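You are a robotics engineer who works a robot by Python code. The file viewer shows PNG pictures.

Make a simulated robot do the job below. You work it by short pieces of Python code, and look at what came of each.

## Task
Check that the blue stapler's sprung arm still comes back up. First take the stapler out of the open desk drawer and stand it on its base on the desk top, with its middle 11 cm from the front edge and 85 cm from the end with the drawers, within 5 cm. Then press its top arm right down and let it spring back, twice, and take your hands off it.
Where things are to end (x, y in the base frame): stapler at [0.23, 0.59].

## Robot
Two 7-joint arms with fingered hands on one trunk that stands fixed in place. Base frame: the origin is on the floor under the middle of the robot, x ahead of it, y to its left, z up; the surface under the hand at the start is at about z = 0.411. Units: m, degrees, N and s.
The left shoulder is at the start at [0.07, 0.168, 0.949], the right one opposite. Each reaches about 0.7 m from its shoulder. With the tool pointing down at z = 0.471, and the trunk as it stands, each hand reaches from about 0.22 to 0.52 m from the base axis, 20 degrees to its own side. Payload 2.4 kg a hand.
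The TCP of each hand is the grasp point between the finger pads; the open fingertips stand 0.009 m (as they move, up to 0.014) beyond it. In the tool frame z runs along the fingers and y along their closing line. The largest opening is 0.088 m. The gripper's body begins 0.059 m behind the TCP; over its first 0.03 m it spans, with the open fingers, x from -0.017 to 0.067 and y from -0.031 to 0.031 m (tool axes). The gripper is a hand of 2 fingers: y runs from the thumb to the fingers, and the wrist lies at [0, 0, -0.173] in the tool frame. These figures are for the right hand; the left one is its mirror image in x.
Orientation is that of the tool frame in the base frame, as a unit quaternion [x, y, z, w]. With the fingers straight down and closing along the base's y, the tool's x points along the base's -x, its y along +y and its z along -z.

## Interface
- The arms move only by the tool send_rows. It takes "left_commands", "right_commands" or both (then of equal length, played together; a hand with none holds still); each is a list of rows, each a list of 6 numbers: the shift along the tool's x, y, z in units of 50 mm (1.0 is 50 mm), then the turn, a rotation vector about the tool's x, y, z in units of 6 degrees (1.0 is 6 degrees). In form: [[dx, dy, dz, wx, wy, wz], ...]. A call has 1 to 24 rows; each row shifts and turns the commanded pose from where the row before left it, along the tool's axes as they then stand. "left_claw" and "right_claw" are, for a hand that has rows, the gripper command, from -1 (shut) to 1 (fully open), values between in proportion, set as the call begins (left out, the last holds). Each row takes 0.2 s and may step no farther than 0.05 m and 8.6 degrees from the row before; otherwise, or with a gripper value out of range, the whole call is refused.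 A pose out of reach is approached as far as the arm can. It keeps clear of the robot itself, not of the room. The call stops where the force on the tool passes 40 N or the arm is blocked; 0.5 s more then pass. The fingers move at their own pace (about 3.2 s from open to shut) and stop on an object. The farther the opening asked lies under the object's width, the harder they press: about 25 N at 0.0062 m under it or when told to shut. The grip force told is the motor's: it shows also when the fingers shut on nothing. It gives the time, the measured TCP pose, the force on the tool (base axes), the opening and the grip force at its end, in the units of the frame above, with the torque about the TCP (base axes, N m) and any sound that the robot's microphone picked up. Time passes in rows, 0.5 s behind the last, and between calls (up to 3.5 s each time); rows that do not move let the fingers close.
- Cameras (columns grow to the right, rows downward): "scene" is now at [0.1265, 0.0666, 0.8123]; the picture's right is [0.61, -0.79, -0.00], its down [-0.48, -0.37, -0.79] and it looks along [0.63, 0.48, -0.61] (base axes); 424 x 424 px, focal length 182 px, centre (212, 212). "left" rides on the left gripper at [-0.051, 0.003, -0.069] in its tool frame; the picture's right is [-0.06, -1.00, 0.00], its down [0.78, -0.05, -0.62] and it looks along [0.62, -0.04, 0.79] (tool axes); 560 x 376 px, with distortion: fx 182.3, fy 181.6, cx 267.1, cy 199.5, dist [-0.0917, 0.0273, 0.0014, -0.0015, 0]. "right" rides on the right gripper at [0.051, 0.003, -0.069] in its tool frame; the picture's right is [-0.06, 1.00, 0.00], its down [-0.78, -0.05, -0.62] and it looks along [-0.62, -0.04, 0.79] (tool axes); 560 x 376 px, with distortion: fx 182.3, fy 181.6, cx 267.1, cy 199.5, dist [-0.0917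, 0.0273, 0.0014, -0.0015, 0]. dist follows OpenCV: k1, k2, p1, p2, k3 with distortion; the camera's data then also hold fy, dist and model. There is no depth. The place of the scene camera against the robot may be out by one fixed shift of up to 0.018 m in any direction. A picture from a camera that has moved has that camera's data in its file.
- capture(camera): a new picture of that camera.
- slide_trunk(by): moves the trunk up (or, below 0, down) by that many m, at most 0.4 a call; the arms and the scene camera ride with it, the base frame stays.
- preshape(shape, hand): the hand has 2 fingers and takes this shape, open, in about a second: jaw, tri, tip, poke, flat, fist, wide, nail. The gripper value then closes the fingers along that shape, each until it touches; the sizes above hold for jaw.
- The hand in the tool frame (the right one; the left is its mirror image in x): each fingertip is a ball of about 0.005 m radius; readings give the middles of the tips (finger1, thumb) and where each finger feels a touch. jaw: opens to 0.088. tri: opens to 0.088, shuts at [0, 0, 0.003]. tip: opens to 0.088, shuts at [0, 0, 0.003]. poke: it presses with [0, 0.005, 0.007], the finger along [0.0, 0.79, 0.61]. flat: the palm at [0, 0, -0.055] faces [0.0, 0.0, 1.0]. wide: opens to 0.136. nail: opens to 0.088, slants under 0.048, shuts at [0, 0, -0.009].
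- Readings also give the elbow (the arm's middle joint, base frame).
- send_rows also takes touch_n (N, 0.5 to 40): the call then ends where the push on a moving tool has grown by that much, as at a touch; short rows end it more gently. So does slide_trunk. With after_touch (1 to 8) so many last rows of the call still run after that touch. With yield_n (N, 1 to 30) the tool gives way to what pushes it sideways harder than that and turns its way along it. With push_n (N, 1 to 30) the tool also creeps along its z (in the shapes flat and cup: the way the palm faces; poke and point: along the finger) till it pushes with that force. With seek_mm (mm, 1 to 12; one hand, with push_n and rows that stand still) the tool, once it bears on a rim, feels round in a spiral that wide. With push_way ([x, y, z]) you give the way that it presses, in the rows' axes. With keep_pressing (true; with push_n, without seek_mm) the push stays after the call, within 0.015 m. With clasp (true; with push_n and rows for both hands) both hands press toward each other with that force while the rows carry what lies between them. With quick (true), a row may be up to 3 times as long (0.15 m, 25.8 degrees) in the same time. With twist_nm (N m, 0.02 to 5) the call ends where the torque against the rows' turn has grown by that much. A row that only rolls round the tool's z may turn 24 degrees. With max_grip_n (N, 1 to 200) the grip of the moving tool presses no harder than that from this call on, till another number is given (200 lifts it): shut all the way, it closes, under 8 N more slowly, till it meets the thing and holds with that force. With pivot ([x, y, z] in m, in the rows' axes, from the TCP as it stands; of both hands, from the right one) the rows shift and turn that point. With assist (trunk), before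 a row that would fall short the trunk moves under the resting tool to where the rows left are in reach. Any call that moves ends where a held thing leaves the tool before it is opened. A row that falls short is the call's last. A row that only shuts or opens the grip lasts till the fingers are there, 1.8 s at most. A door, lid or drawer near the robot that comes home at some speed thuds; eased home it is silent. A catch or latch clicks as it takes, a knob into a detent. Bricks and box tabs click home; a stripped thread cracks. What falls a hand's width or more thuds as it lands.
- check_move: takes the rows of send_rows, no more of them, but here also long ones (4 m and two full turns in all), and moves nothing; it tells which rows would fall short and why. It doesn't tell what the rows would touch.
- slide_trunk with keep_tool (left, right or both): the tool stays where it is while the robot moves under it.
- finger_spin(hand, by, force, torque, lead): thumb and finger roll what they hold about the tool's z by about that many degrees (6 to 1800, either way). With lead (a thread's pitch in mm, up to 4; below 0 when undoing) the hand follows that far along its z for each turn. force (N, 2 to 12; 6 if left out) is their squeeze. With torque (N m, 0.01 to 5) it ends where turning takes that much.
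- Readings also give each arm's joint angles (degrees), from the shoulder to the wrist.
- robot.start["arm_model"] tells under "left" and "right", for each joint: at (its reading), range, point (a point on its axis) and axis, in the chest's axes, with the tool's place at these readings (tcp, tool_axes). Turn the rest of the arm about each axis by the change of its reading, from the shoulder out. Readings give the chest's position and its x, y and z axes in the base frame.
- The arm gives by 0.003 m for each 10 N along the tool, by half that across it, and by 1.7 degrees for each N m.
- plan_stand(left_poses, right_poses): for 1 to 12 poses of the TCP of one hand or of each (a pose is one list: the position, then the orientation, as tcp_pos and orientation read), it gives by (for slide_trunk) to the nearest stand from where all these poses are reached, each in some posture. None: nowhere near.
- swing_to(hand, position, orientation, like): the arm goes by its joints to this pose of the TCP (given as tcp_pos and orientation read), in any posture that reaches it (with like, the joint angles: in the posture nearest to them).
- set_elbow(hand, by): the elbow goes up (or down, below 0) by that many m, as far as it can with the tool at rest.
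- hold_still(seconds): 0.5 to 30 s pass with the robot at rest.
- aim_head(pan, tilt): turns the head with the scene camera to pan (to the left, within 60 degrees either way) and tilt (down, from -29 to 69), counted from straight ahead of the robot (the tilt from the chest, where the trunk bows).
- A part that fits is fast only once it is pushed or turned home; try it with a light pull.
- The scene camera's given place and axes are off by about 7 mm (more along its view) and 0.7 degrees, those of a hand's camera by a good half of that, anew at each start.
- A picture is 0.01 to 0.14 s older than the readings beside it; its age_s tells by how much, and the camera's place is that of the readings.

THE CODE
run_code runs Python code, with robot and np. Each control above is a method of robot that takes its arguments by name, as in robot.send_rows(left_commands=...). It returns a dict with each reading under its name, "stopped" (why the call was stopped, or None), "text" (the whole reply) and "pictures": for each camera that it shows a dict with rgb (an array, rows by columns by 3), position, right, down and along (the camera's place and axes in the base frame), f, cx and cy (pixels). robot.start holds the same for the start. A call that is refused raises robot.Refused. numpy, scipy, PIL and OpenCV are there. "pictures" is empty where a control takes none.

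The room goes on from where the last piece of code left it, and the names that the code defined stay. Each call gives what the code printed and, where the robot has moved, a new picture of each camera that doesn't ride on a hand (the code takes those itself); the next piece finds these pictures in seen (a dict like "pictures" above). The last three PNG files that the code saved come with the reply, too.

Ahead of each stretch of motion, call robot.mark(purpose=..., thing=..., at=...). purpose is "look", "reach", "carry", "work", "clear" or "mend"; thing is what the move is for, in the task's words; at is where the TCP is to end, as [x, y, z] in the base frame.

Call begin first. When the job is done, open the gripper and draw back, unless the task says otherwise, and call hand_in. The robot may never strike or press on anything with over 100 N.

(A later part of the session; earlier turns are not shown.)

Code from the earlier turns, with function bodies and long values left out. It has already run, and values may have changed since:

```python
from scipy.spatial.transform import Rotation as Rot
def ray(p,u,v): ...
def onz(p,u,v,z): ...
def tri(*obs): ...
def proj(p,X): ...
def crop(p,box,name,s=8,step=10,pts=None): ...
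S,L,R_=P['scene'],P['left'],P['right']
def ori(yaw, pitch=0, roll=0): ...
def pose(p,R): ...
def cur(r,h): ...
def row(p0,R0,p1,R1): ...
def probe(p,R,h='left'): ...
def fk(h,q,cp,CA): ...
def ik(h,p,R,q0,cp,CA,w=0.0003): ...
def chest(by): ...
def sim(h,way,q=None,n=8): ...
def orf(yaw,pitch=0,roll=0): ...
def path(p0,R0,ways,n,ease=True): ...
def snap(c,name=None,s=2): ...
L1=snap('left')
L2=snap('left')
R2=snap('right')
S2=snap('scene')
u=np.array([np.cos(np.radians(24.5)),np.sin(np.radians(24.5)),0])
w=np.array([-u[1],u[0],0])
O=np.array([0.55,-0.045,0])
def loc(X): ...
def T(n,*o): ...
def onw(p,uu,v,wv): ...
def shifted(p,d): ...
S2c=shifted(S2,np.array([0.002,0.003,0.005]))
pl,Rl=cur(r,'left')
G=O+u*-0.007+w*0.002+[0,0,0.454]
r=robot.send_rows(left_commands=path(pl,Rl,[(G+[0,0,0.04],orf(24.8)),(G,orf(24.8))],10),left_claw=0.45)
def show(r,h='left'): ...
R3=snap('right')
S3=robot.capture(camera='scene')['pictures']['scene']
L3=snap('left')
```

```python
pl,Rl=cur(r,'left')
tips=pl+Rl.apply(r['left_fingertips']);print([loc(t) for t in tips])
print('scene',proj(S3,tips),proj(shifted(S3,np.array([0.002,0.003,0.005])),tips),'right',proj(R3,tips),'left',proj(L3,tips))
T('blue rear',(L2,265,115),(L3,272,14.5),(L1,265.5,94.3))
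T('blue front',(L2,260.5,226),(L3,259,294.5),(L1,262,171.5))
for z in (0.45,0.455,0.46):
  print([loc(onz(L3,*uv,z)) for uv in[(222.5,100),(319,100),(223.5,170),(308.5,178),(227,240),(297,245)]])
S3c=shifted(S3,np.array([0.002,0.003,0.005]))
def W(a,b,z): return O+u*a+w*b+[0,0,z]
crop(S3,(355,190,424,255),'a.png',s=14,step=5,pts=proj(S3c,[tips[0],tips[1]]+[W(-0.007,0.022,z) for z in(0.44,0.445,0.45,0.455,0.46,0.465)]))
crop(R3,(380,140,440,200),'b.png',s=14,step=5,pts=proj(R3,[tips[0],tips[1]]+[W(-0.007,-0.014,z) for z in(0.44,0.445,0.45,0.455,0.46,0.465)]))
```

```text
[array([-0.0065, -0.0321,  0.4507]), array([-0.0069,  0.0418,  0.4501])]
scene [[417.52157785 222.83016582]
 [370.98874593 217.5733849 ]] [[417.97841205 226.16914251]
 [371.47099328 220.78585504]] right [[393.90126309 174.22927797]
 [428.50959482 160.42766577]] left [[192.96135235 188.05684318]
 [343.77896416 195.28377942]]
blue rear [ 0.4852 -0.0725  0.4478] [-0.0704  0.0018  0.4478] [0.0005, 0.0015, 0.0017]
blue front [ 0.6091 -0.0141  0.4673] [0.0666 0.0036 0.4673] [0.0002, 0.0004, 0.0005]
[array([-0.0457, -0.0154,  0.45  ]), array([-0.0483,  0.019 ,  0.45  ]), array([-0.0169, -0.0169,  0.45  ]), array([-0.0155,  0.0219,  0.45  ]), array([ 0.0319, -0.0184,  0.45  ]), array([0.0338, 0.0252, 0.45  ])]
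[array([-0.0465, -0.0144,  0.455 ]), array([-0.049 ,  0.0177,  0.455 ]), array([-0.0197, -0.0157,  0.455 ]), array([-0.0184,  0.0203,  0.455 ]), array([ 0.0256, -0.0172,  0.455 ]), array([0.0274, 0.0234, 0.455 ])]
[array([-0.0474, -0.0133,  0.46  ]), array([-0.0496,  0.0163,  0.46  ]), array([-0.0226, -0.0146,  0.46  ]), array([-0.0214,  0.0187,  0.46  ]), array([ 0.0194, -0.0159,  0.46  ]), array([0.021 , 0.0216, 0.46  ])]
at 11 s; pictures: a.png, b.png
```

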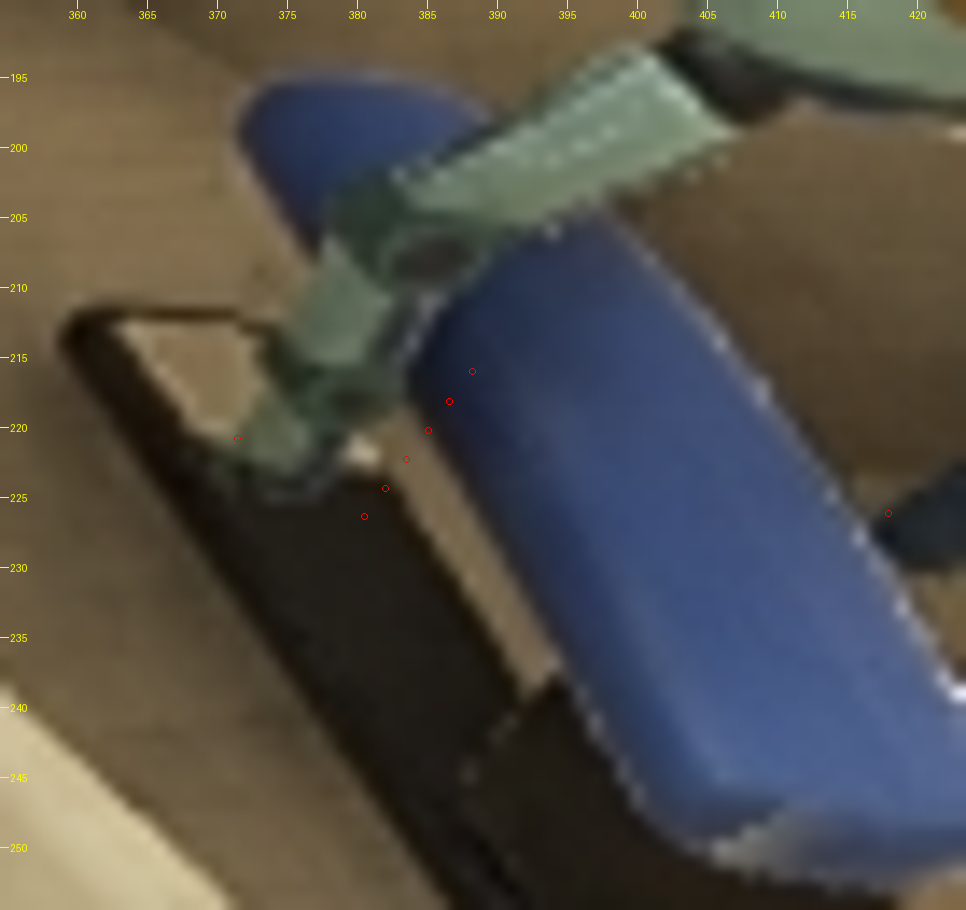

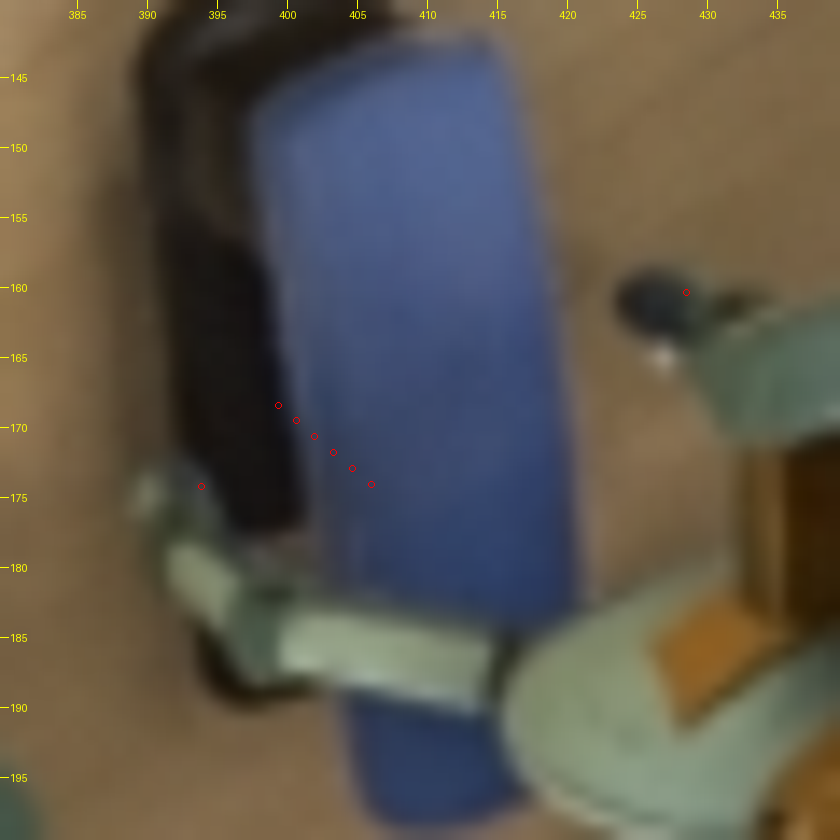

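```python
r=robot.send_rows(left_commands=[[0,0,-0.045,0,0,0],[0,0,-0.04,0,0,0]]+[[0]*6]*5,left_claw=-1)
show(r)
S4=robot.capture(camera='scene')['pictures']['scene'];R4=robot.capture(camera='right')['pictures']['right']
crop(S4,(324,140,424,275),'a.png',s=7)
crop(R4,(370,125,460,215),'b.png',s=9)
L4=snap('left')
```

```text
t: 13.0
left_tcp_pos: [0.54, -0.0453, 0.4572]
left_orientation: [0.976, 0.216, 0.0, -0.001]
left_wrist_force: [0.5, -0.1, 0.5]
left_mean force: [0.13, -0.22, 0.11]
left_moment: [0.02, 0.01, -0.03]
left_finger_gap: 0.0303
left_grip_force: 24.8
left_shape: jaw
left_fingertips: [[0.0, 0.0195, 0.0029], [0.0002, -0.022, 0.0031]]
left_touch: [[-0.0005, 0.0158, 0.003], [0.0002, -0.019, 0.0032]]
left_joint angles: [83.8, -6.7, -73.7, 39.1, 58.6, -81.0, -20.6]
left_elbow: [0.349, 0.1108, 0.6882]
left joints allow a turn about the tool's z of: [150.0, -200.0]
trunk travel left (down, up): [-0.032, 0.818]
chest position: [0.092, -0.0032, 0.8033]
stopped None
at 13 s; pictures: scene, a.png, b.png, left.png
```

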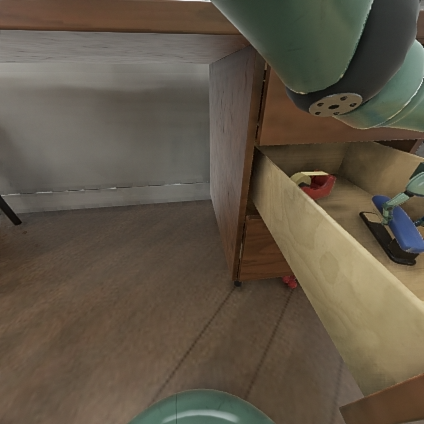

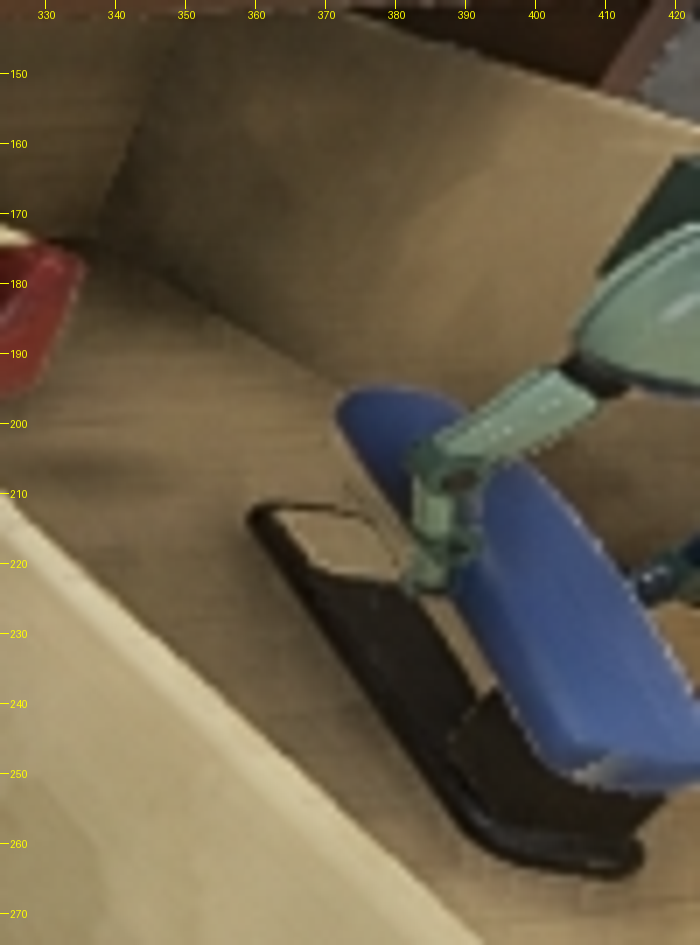

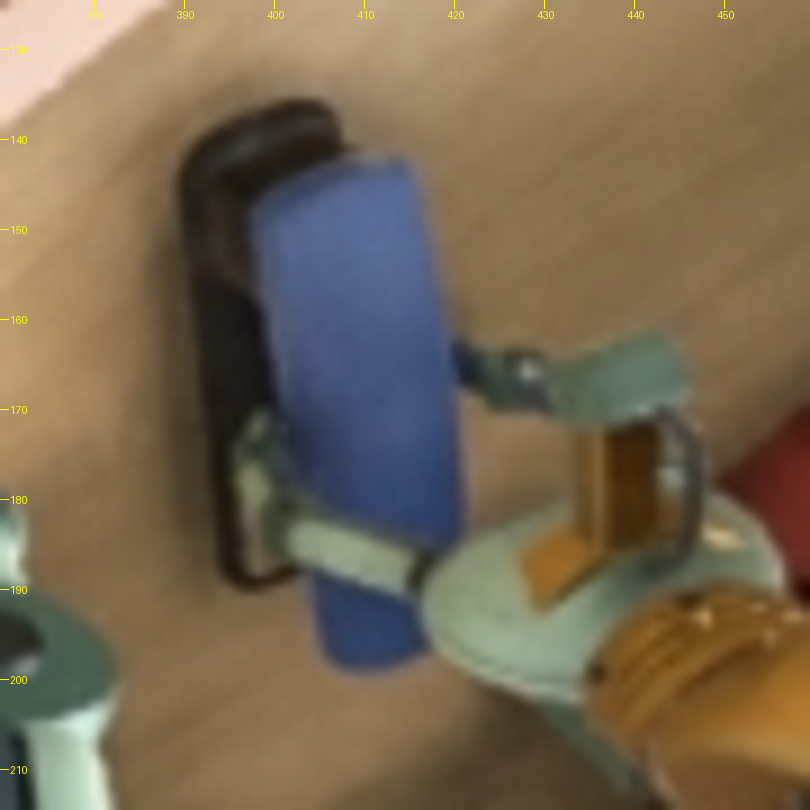

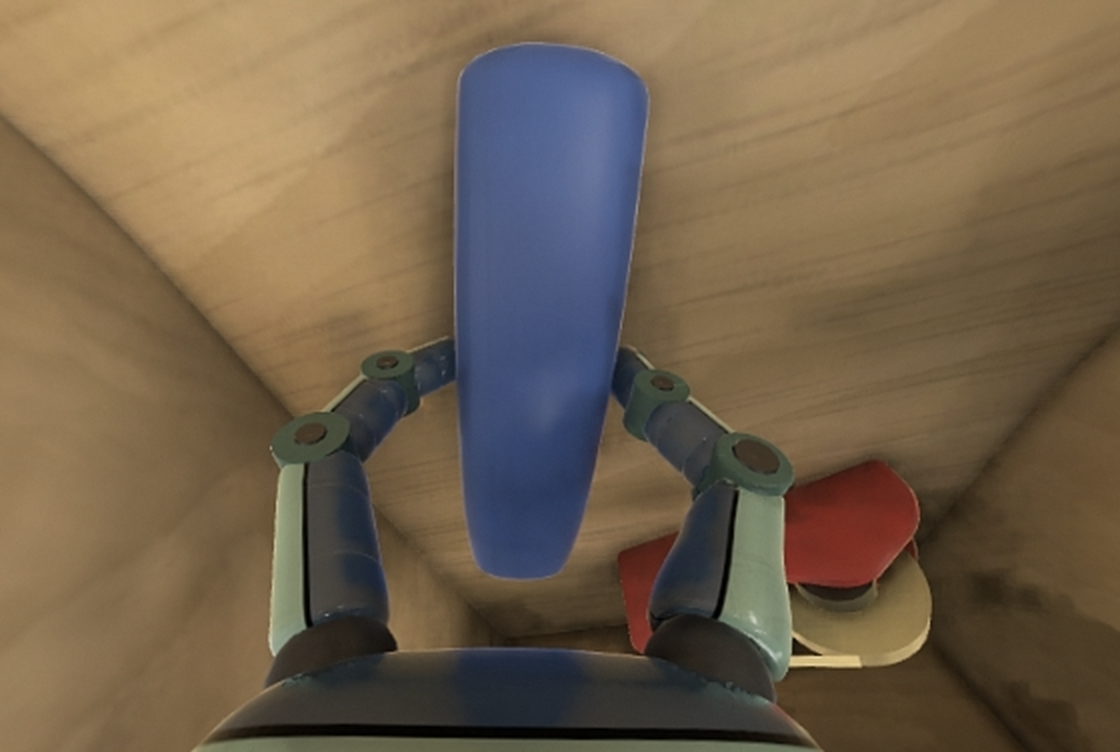

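```python
robot.mark(purpose='carry',thing='blue stapler',at=[0.23,0.585,0.783])
pl,Rl=cur(r,'left');Ggrip=pl.copy()
r=robot.send_rows(left_commands=path(pl,Rl,[(pl+[0,0,0.035],Rl),([0.485,-0.055,0.575],Rl)],9))
show(r)
S5=robot.capture(camera='scene')['pictures']['scene'];R5=snap('right')
L5=snap('left')
```

```text
t: 15.9
left_tcp_pos: [0.4863, -0.0556, 0.5735]
left_orientation: [0.976, 0.216, 0.0, -0.001]
left_wrist_force: [0.1, 0.9, -2.8]
left_moment: [-0.02, -0.01, 0.03]
left_finger_gap: 0.0297
left_grip_force: 25.1
left_shape: jaw
left_fingertips: [[0.0, 0.0195, 0.0029], [0.0, -0.0201, 0.0024]]
left_touch: [[-0.0005, 0.0176, 0.0033], [-0.0003, -0.0176, 0.0016]]
left_joint angles: [89.7, 4.2, -70.0, 77.5, 65.1, -102.2, 1.8]
left_elbow: [0.3634, 0.161, 0.7093]
left joints allow a turn about the tool's z of: [170.0, -180.0]
trunk travel left (down, up): [-0.032, 0.818]
chest position: [0.0919, -0.0019, 0.8016]
stopped None
at 16 s; pictures: scene, right.png, left.png
```

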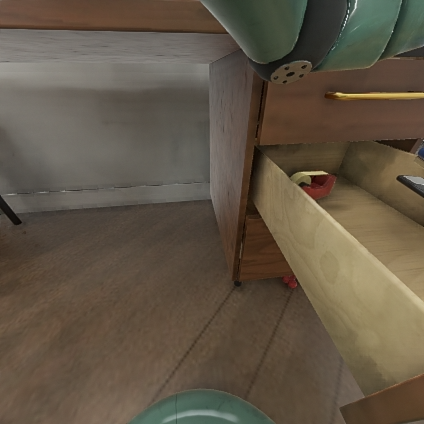

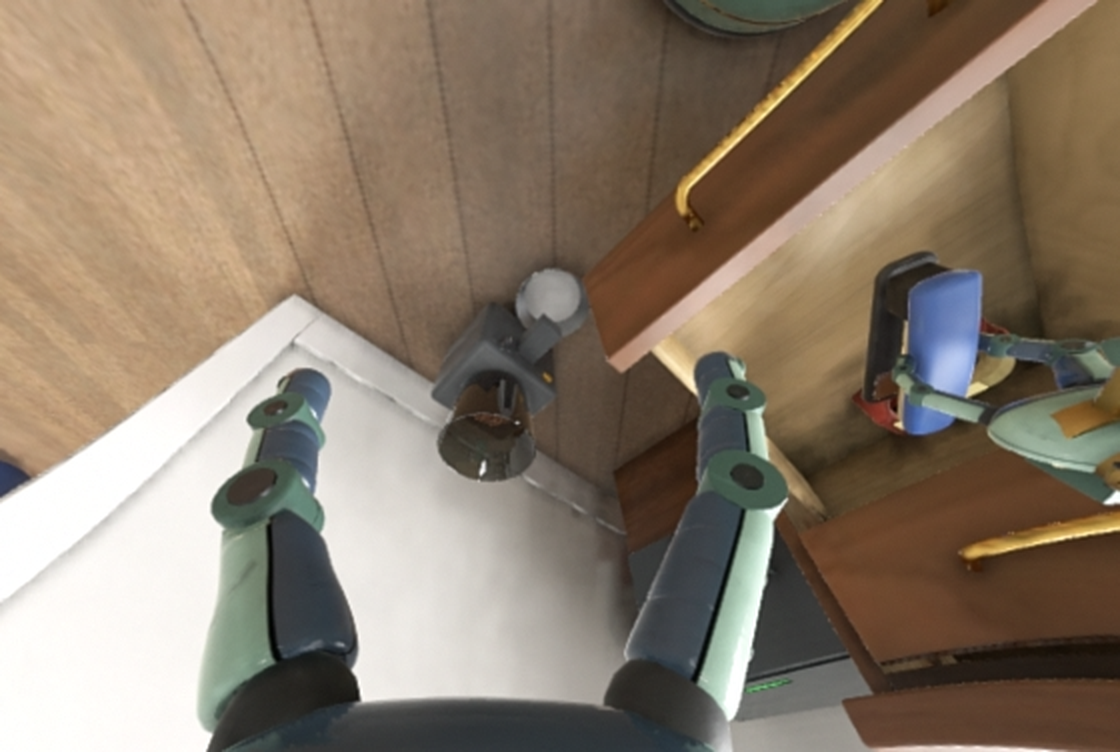

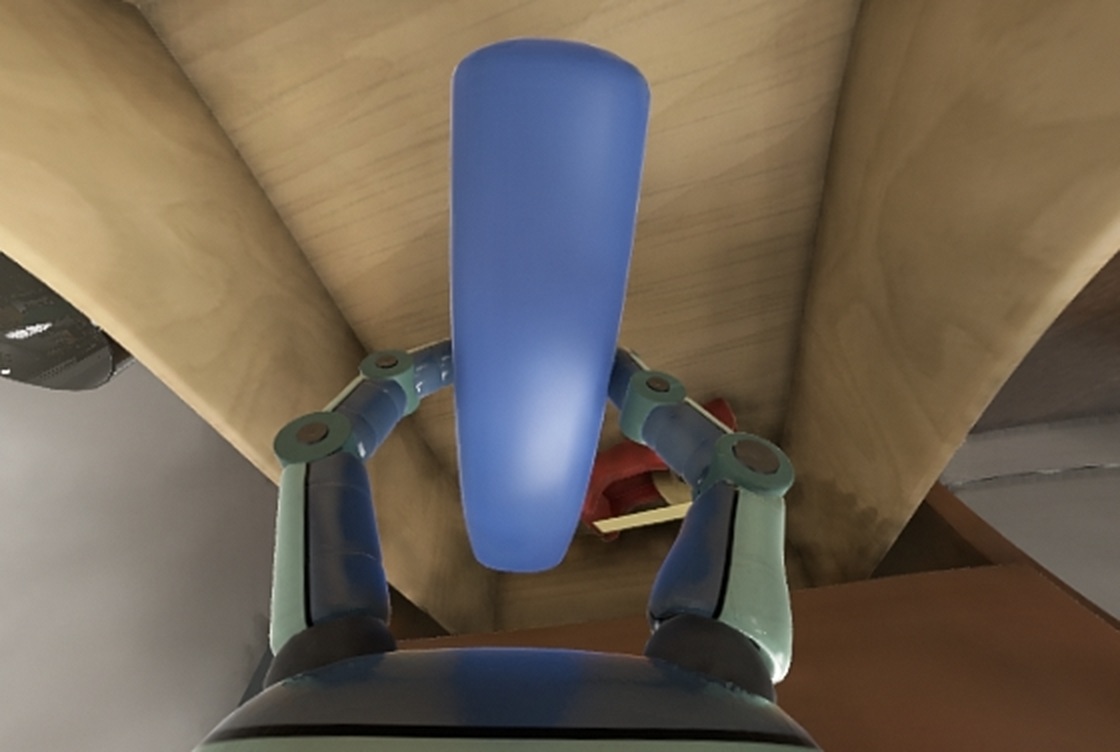

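```python
r=robot.slide_trunk(by=0.23)
print(r['text'])
S6=snap('scene');R6=snap('right');L6=snap('left')
print(proj(S6,[[0.23,0.59,0.737],[0.177,0.643,0.737],[0.283,0.537,0.737],[0.177,0.643,0.8]]))
```

```text
t: 19.5
left_tcp_pos: [0.4879, -0.0564, 0.8044]
left_orientation: [0.976, 0.216, -0.003, -0.001]
left_wrist_force: [0.5, -0.4, -2.2]
left_moment: [0.03, -0.02, -0.02]
left_finger_gap: 0.0297
left_grip_force: 25.0
left_shape: jaw
left_fingertips: [[0.0, 0.0195, 0.0029], [0.0, -0.0201, 0.0024]]
left_touch: [[0.0003, 0.0171, 0.0029], [-0.0004, -0.0184, 0.002]]
left_joint angles: [74.9, -5.6, -56.0, 55.6, 49.7, -103.3, -15.8]
left_elbow: [0.3052, 0.1172, 0.9424]
right_tcp_pos: [0.3999, -0.3497, 0.9491]
right_orientation: [-0.001, 1.0, 0.001, 0.0]
right_wrist_force: [0.4, -0.1, 0.9]
right_moment: [0.0, -0.01, 0.01]
right_finger_gap: 0.0881
right_grip_force: 0.0
right_shape: jaw
right_fingertips: [[0.0006, 0.0492, 0.0037], [-0.0003, -0.0493, 0.0028]]
right_joint angles: [85.3, 68.5, -53.0, 93.6, 86.4, -115.1, -67.3]
right_elbow: [0.1752, -0.4124, 1.0186]
trunk travel left (down, up): [-0.262, 0.588]
chest position: [0.0391, -0.0024, 1.0328]
chest axes: [[0.9897, 0.0003, -0.1433], [0.0, 1.0, 0.0018], [0.1433, -0.0018, 0.9897]]
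head pan, tilt: [37.5, 37.2]
[[ 57.96375041 159.01915201]
 [ 21.97974699 160.79003805]
 [ 92.65932242 157.31167373]
 [  2.25836881 130.87904849]]
at 19 s; pictures: scene, scene.png, right.png, left.png
```

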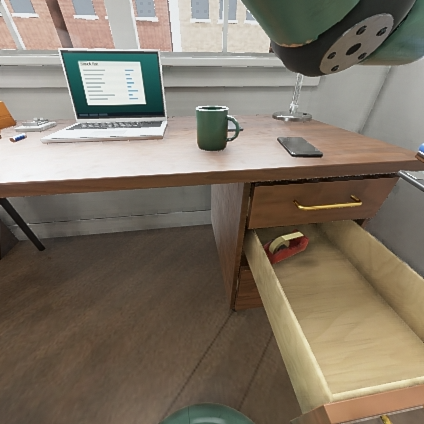

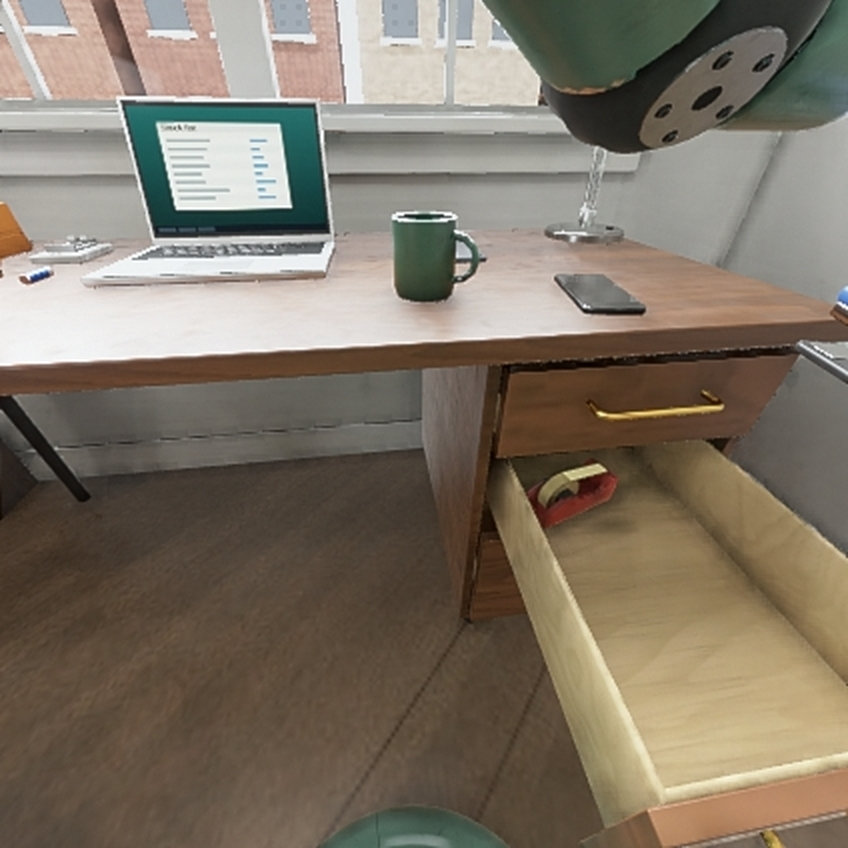

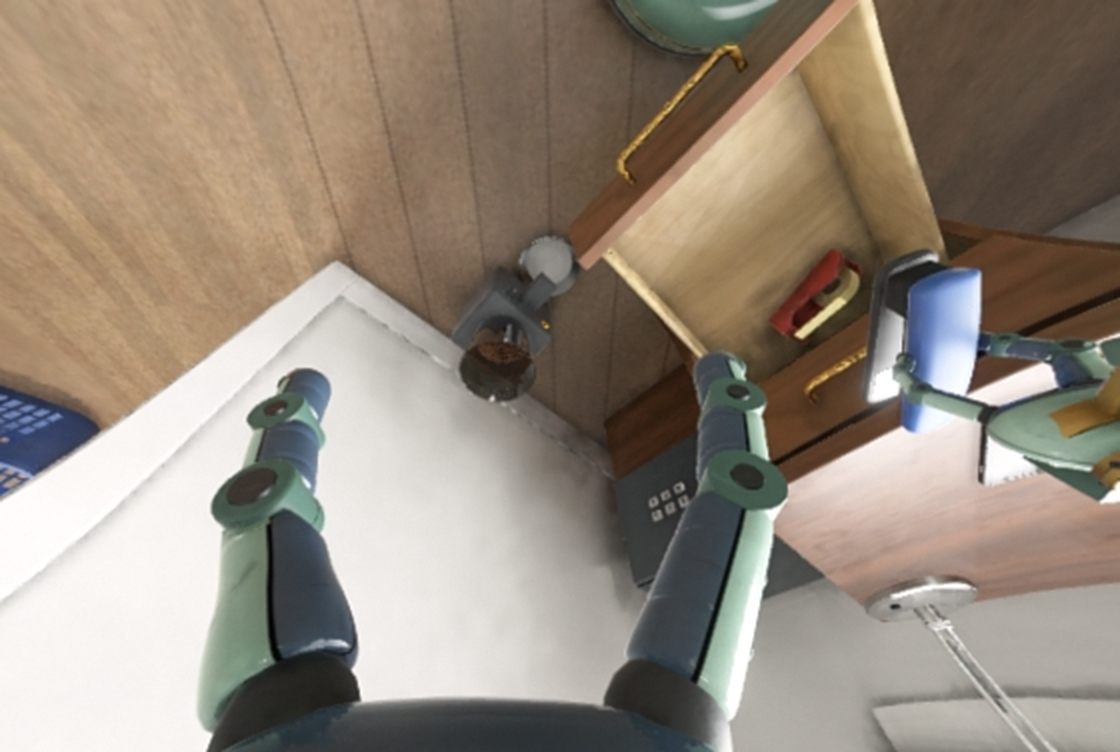

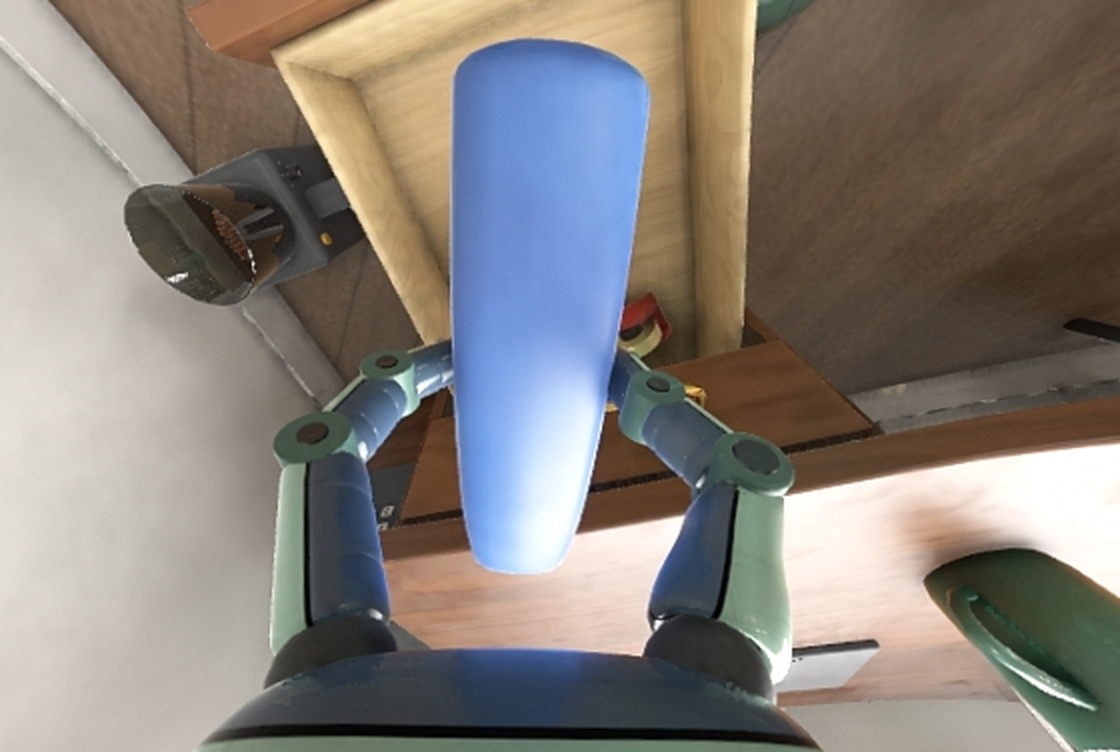

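```python
for z in (0.73,0.735,0.74):
    f=lambda p,a,b:round(float(onz(p,a,b,z)[:2].sum()),3)
    print(z,[f(L6,195,280),f(L6,300,262),f(L6,400,245),f(L6,555,222)],[f(L,400,0),f(L,175,206)],[f(S6,0,183),f(S6,212,171),f(S6,400,161.5)])
pl,Rl=cur(r,'left')
TP=np.array([0.236,0.583,0.797])
rows=path(pl,Rl,[([0.395,0.21,0.85],orf(76)),([0.325,0.42,0.85],orf(115)),(TP+[0.004,-0.006,0.025],orf(135)),(TP,orf(135))],24)
p,R=pl.copy(),Rl;dm=9
for a in rows:
    p=p+R.apply(np.array(a[:3])*0.05);R=R*Rot.from_rotvec(np.array(a[3:])*6,degrees=True)
    dm=min(dm,min(np.linalg.norm((p+R.apply([s,0,0]))[:2]-[0.517,0.37]) for s in np.linspace(-0.07,0.085,10)))
print(dm,np.abs(rows).max(0))
print(robot.check_move(left_commands=rows)['text'])
print(robot.check_move(left_commands=[row(pl,Rl,[0.36,0.3,0.85],orf(90)),row(np.array([0.36,0.3,0.85]),orf(90),[0.19,0.63,0.83],orf(135)),[0,0,1.2,0,0,0]])['text'])
```

```text
0.73 [0.69, 0.683, 0.689, 0.694] [0.669, 0.67] [0.687, 0.682, 0.669]
0.735 [0.678, 0.672, 0.678, 0.683] [0.671, 0.671] [0.671, 0.667, 0.654]
0.74 [0.667, 0.66, 0.666, 0.671] [0.672, 0.672] [0.656, 0.652, 0.639]
0.12724999932509137 [0.77040383 0.60083637 0.29859045 0.00571759 0.00379374 0.93453412]
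every row is in reach
left fingertips at the last pose, as now bent (base frame): [[0.249, 0.598, 0.795], [0.221, 0.57, 0.796]]
every row is in reach
left fingertips at the last pose, as now bent (base frame): [[0.204, 0.645, 0.768], [0.176, 0.617, 0.769]]
at 19 s; pictures: scene
```

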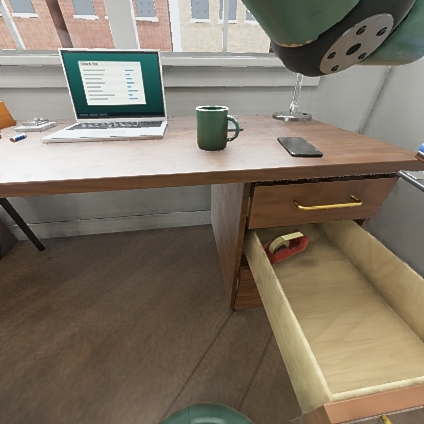

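```python
robot.mark(purpose='carry',thing='blue stapler',at=[0.236,0.583,0.783])
r=robot.send_rows(left_commands=rows)
show(r)
S7=robot.capture(camera='scene')['pictures']['scene'];L7=snap('left')
crop(S7,(0,90,130,190),'a.png',s=8)
```

```text
t: 25.4
left_tcp_pos: [0.2357, 0.5819, 0.7988]
left_orientation: [0.387, 0.922, 0.0, 0.002]
left_wrist_force: [0.5, 0.1, -1.7]
left_moment: [-0.01, -0.01, 0.01]
left_finger_gap: 0.0298
left_grip_force: 25.1
left_shape: jaw
left_fingertips: [[0.0, 0.0195, 0.0029], [0.0, -0.0201, 0.0024]]
left_touch: [[0.0, 0.0171, 0.0027], [0.0, -0.0181, 0.002]]
left_joint angles: [60.0, 100.6, -75.4, 71.6, 104.3, -70.3, 14.1]
left_elbow: [0.0407, 0.4387, 1.0508]
left joints allow a turn about the tool's z of: [180.0, -150.0]
trunk travel left (down, up): [-0.262, 0.588]
chest position: [0.0386, 0.0015, 1.0326]
stopped None
at 25 s; pictures: scene, left.png, a.png
```

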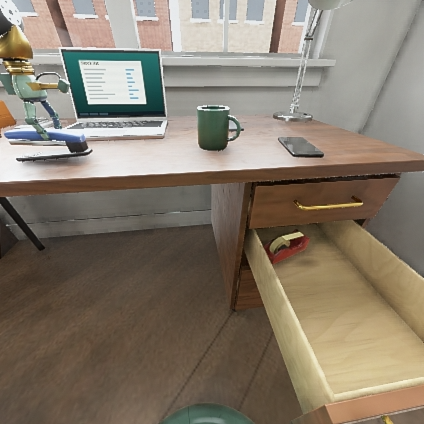

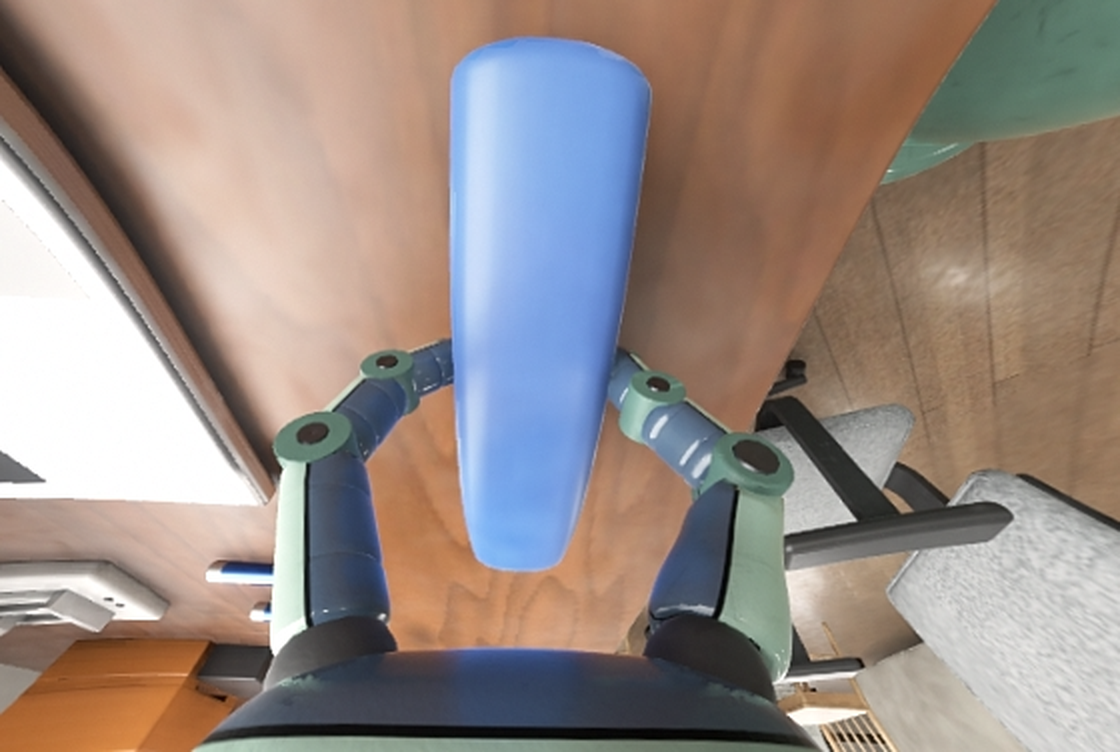

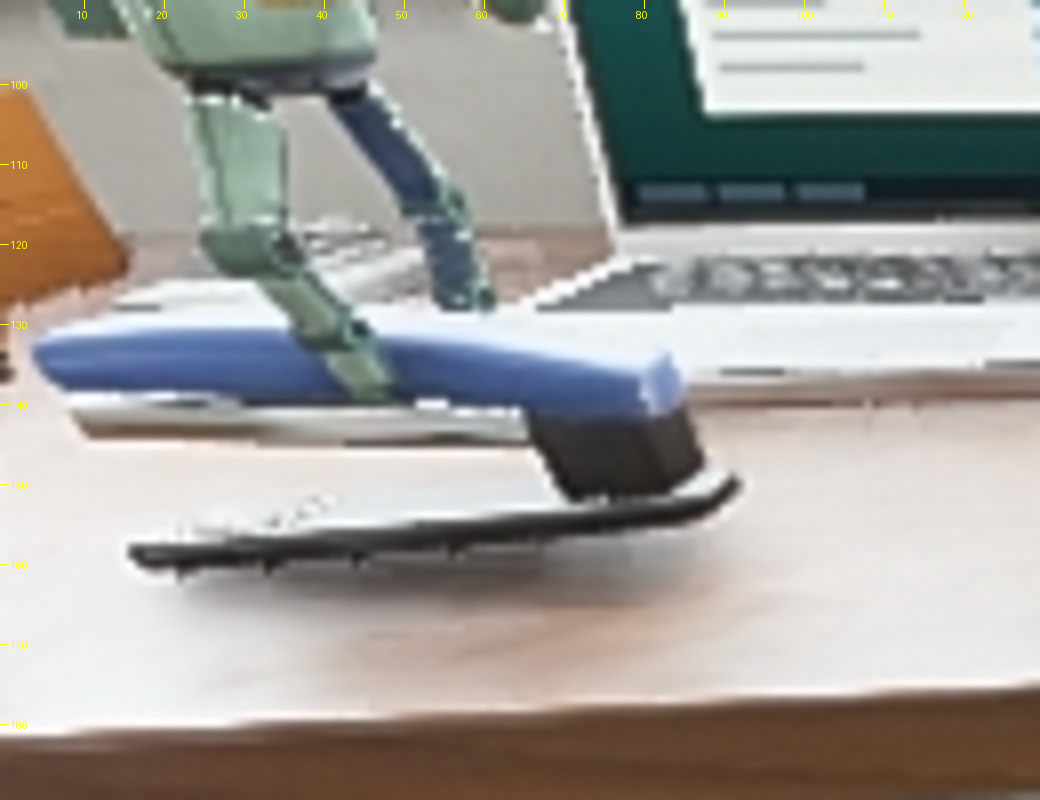

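```python
r=robot.send_rows(left_commands=[[0,0,0.05,0,0,0]]*7,touch_n=4)
show(r)
S8=robot.capture(camera='scene')['pictures']['scene'];L8=snap('left')
crop(S8,(0,90,130,190),'a.png',s=8)
```

```text
t: 27.1
left_tcp_pos: [0.2348, 0.5843, 0.7909]
left_orientation: [0.387, 0.922, 0.0, 0.002]
left_wrist_force: [0.1, 0.0, -0.4]
left_moment: [0.01, -0.04, -0.02]
left_finger_gap: 0.0299
left_grip_force: 24.9
left_shape: jaw
left_fingertips: [[0.0, 0.0195, 0.0029], [0.0, -0.0201, 0.0024]]
left_touch: [[-0.0008, 0.0167, 0.003], [-0.0004, -0.0171, 0.0026]]
left_joint angles: [59.5, 99.5, -76.2, 70.3, 104.8, -69.1, 13.4]
left_elbow: [0.0423, 0.439, 1.0479]
left joints allow a turn about the tool's z of: [180.0, -160.0]
trunk travel left (down, up): [-0.261, 0.589]
chest position: [0.0385, 0.0013, 1.0326]
stopped in row 6 (left hand): the force on the tool changed by as much as was asked; the commanded pose now lies on the row's line, as far along as the tool got
stopped stopped in row 6 (left hand): the force on the tool changed by as much as was asked; the commanded pose now lies on the row's line, as far along as the tool got
at 27 s; pictures: scene, left.png, a.png
```

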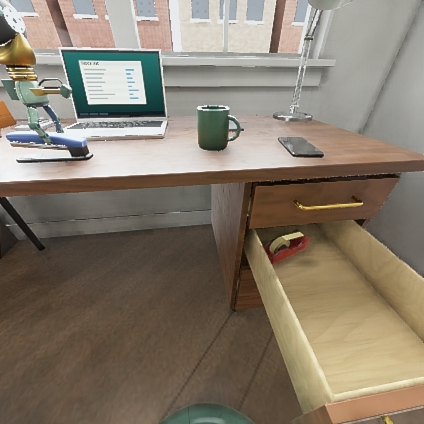

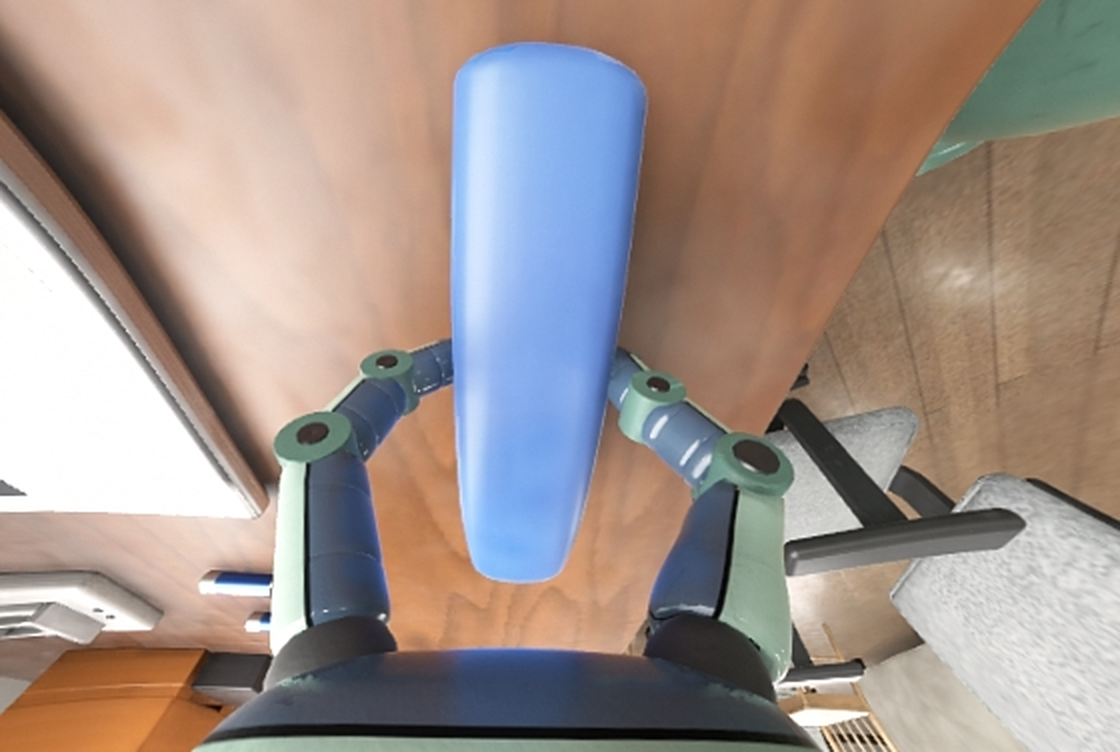

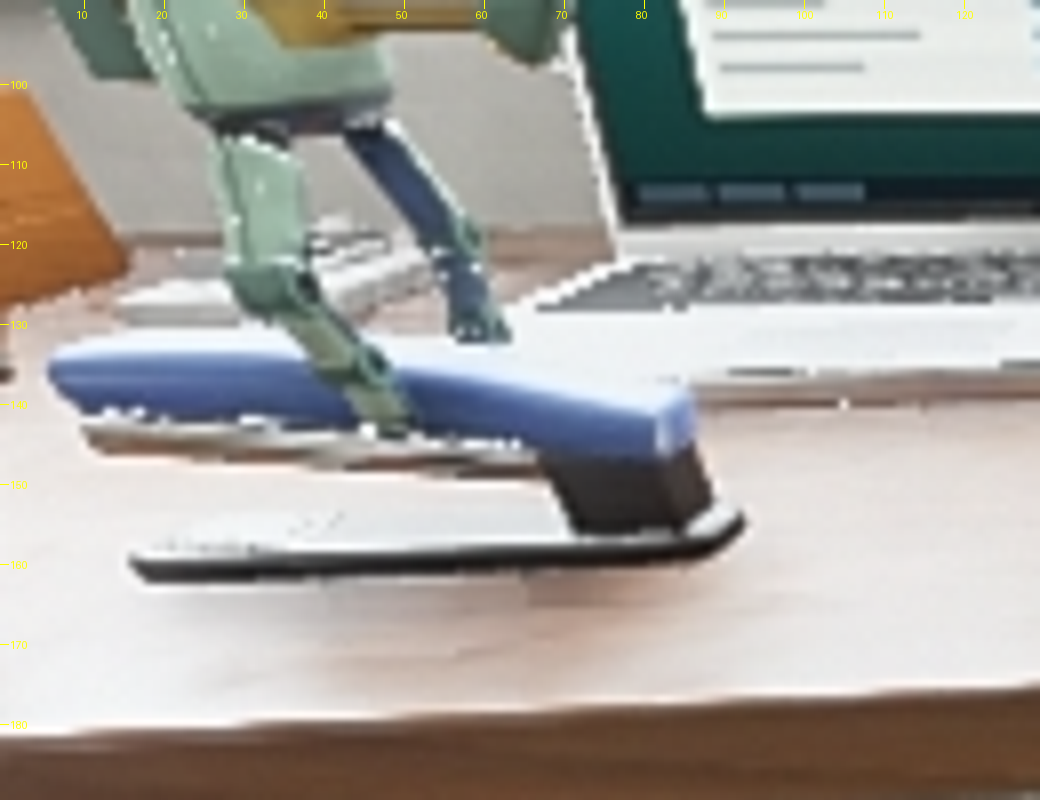

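```python
pl,Rl=cur(r,'left');Pplace=pl.copy();Rplace=Rl
tl=lambda X:Rplace.inv().apply(np.array(X)-Pplace).round(4)
print('rear',tl(onz(L8,274,22,pl[2]-0.009)),'front',tl(onz(L8,260,291.5,pl[2]+0.010)))
robot.mark(purpose='clear',thing='blue stapler',at=[float(v) for v in pl+Rl.apply([0.012,0,-0.035])])
r=robot.send_rows(left_commands=[[0]*6]*3+[[0,0,-0.12,0,0,0],[0.03,0,-0.22,0,0,0],[0.08,0,-0.22,0,0,0],[0.13,0,-0.14,0,0,0]],left_claw=0.2)
show(r)
if r['stopped'] is None:
    robot.mark(purpose='reach',thing="stapler's top arm",at=[float(v) for v in pl+Rl.apply([0.054,0,-0.031])])
    r=robot.send_rows(left_commands=[[a,0,0.01,0,0,0] for a in (0.12,0.15,0.15,0.14,0.12,0.09,0.05,0.02)],left_claw=-1)
    show(r)
S9=robot.capture(camera='scene')['pictures']['scene'];L9=snap('left')
crop(S9,(0,90,130,190),'a.png',s=8)
```

```text
rear [-0.0641  0.0025  0.0092] front [ 0.0768  0.0007 -0.0103]
t: 29.8
left_tcp_pos: [0.2275, 0.5923, 0.8241]
left_orientation: [0.382, 0.924, 0.0, 0.002]
left_wrist_force: [1.0, 0.1, 0.3]
left_moment: [-0.01, -0.02, -0.02]
left_finger_gap: 0.0522
left_grip_force: 0.0
left_shape: jaw
left_fingertips: [[0.0001, 0.032, 0.0036], [0.0004, -0.0326, 0.0028]]
left_joint angles: [60.7, 102.2, -71.9, 69.6, 104.0, -75.1, 11.8]
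left_elbow: [0.0349, 0.4398, 1.0589]
left joints allow a turn about the tool's z of: [180.0, -160.0]
trunk travel left (down, up): [-0.261, 0.589]
chest position: [0.0384, 0.0012, 1.0326]
stopped None
t: 31.9
left_tcp_pos: [0.1968, 0.6229, 0.8218]
left_orientation: [0.382, 0.924, 0.001, 0.002]
left_wrist_force: [0.0, 0.6, 0.6]
left_moment: [-0.05, -0.03, 0.0]
left_finger_gap: 0.0035
left_grip_force: 0.0
left_shape: jaw
left_fingertips: [[-0.0002, 0.0046, 0.0039], [0.0004, -0.008, 0.0029]]
left_joint angles: [60.5, 102.0, -75.5, 60.4, 108.3, -74.3, 1.9]
left_elbow: [0.035, 0.437, 1.0527]
left joints allow a turn about the tool's z of: [170.0, -170.0]
trunk travel left (down, up): [-0.261, 0.589]
chest position: [0.0384, 0.0013, 1.0326]
stopped None
at 32 s; pictures: scene, left.png, a.png
```

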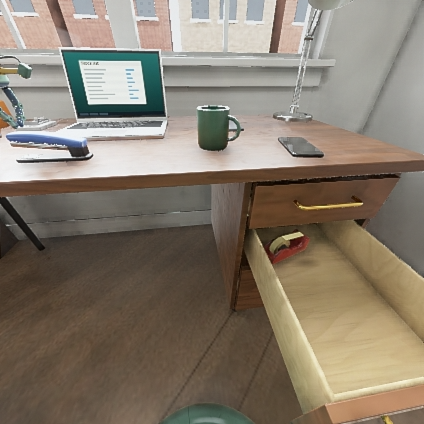

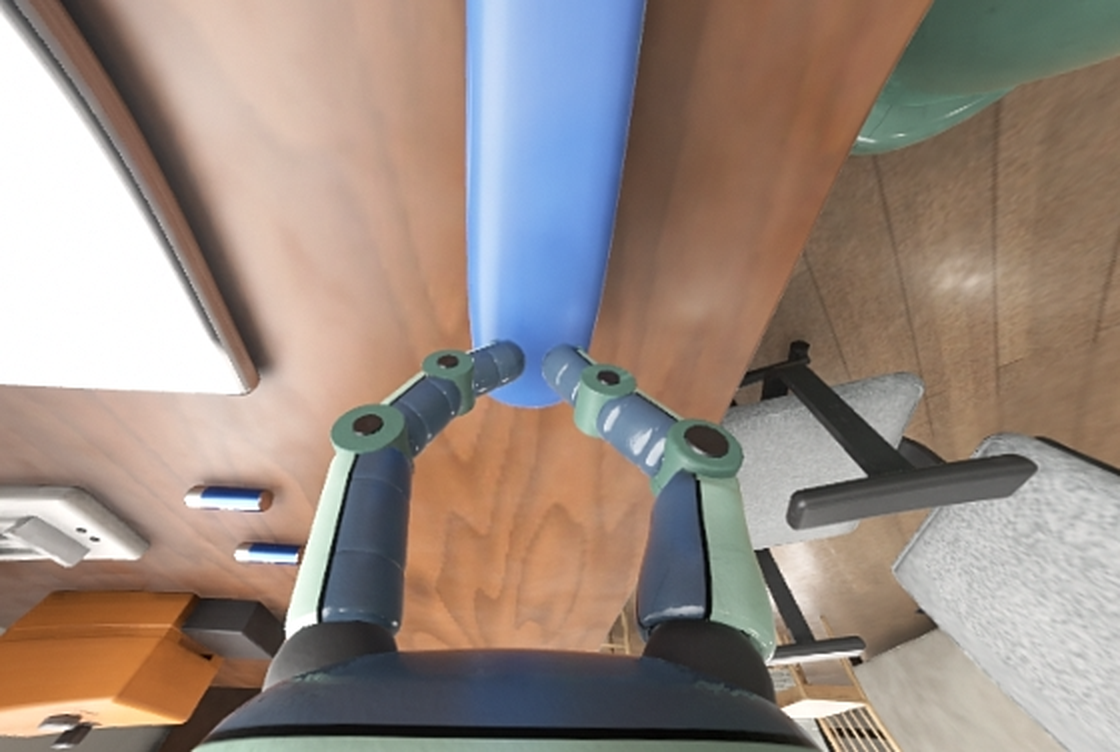

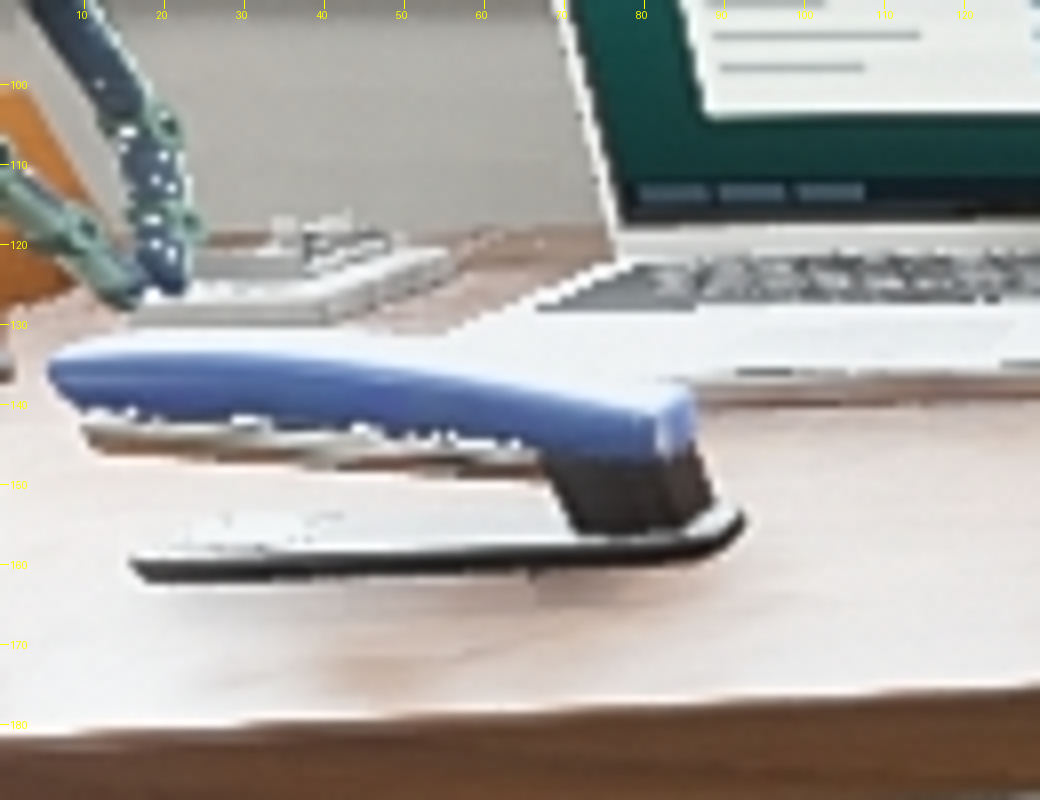

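```python
pl,Rl=cur(r,'left');Pup=pl.copy()
robot.mark(purpose='work',thing="stapler's top arm",at=[float(v) for v in pl+Rl.apply([0.003,0,0.04])])
r=robot.send_rows(left_commands=[[0,0,0.09,0,0,0]]*2+[[0.005,0,0.05,0,0,0]]*12+[[0,0,0.04,0,0,0]]*8,touch_n=22)
show(r)
S10=robot.capture(camera='scene')['pictures']['scene'];L10=snap('left')
crop(S10,(0,90,130,190),'a.png',s=8)
```

```text
t: 35.2
left_tcp_pos: [0.1972, 0.6244, 0.7972]
left_orientation: [0.38, 0.925, 0.004, 0.003]
left_wrist_force: [-1.1, 0.7, 9.4]
left_moment: [-0.05, 0.02, 0.01]
left_finger_gap: 0.0
left_grip_force: 25.3
left_shape: jaw
left_fingertips: [[-0.0002, 0.0023, 0.0031], [-0.0003, -0.0039, 0.0031]]
left_joint angles: [59.2, 100.4, -79.7, 59.1, 111.4, -69.3, 0.8]
left_elbow: [0.0396, 0.439, 1.0476]
left joints allow a turn about the tool's z of: [170.0, -170.0]
trunk travel left (down, up): [-0.261, 0.589]
chest position: [0.0371, -0.0005, 1.0312]
heard: thud
stopped in row 14 (left hand): the force on the tool changed by as much as was asked; the commanded pose now lies on the row's line, as far along as the tool got
stopped stopped in row 14 (left hand): the force on the tool changed by as much as was asked; the commanded pose now lies on the row's line, as far along as the tool got
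at 35 s; pictures: scene, left.png, a.png
```

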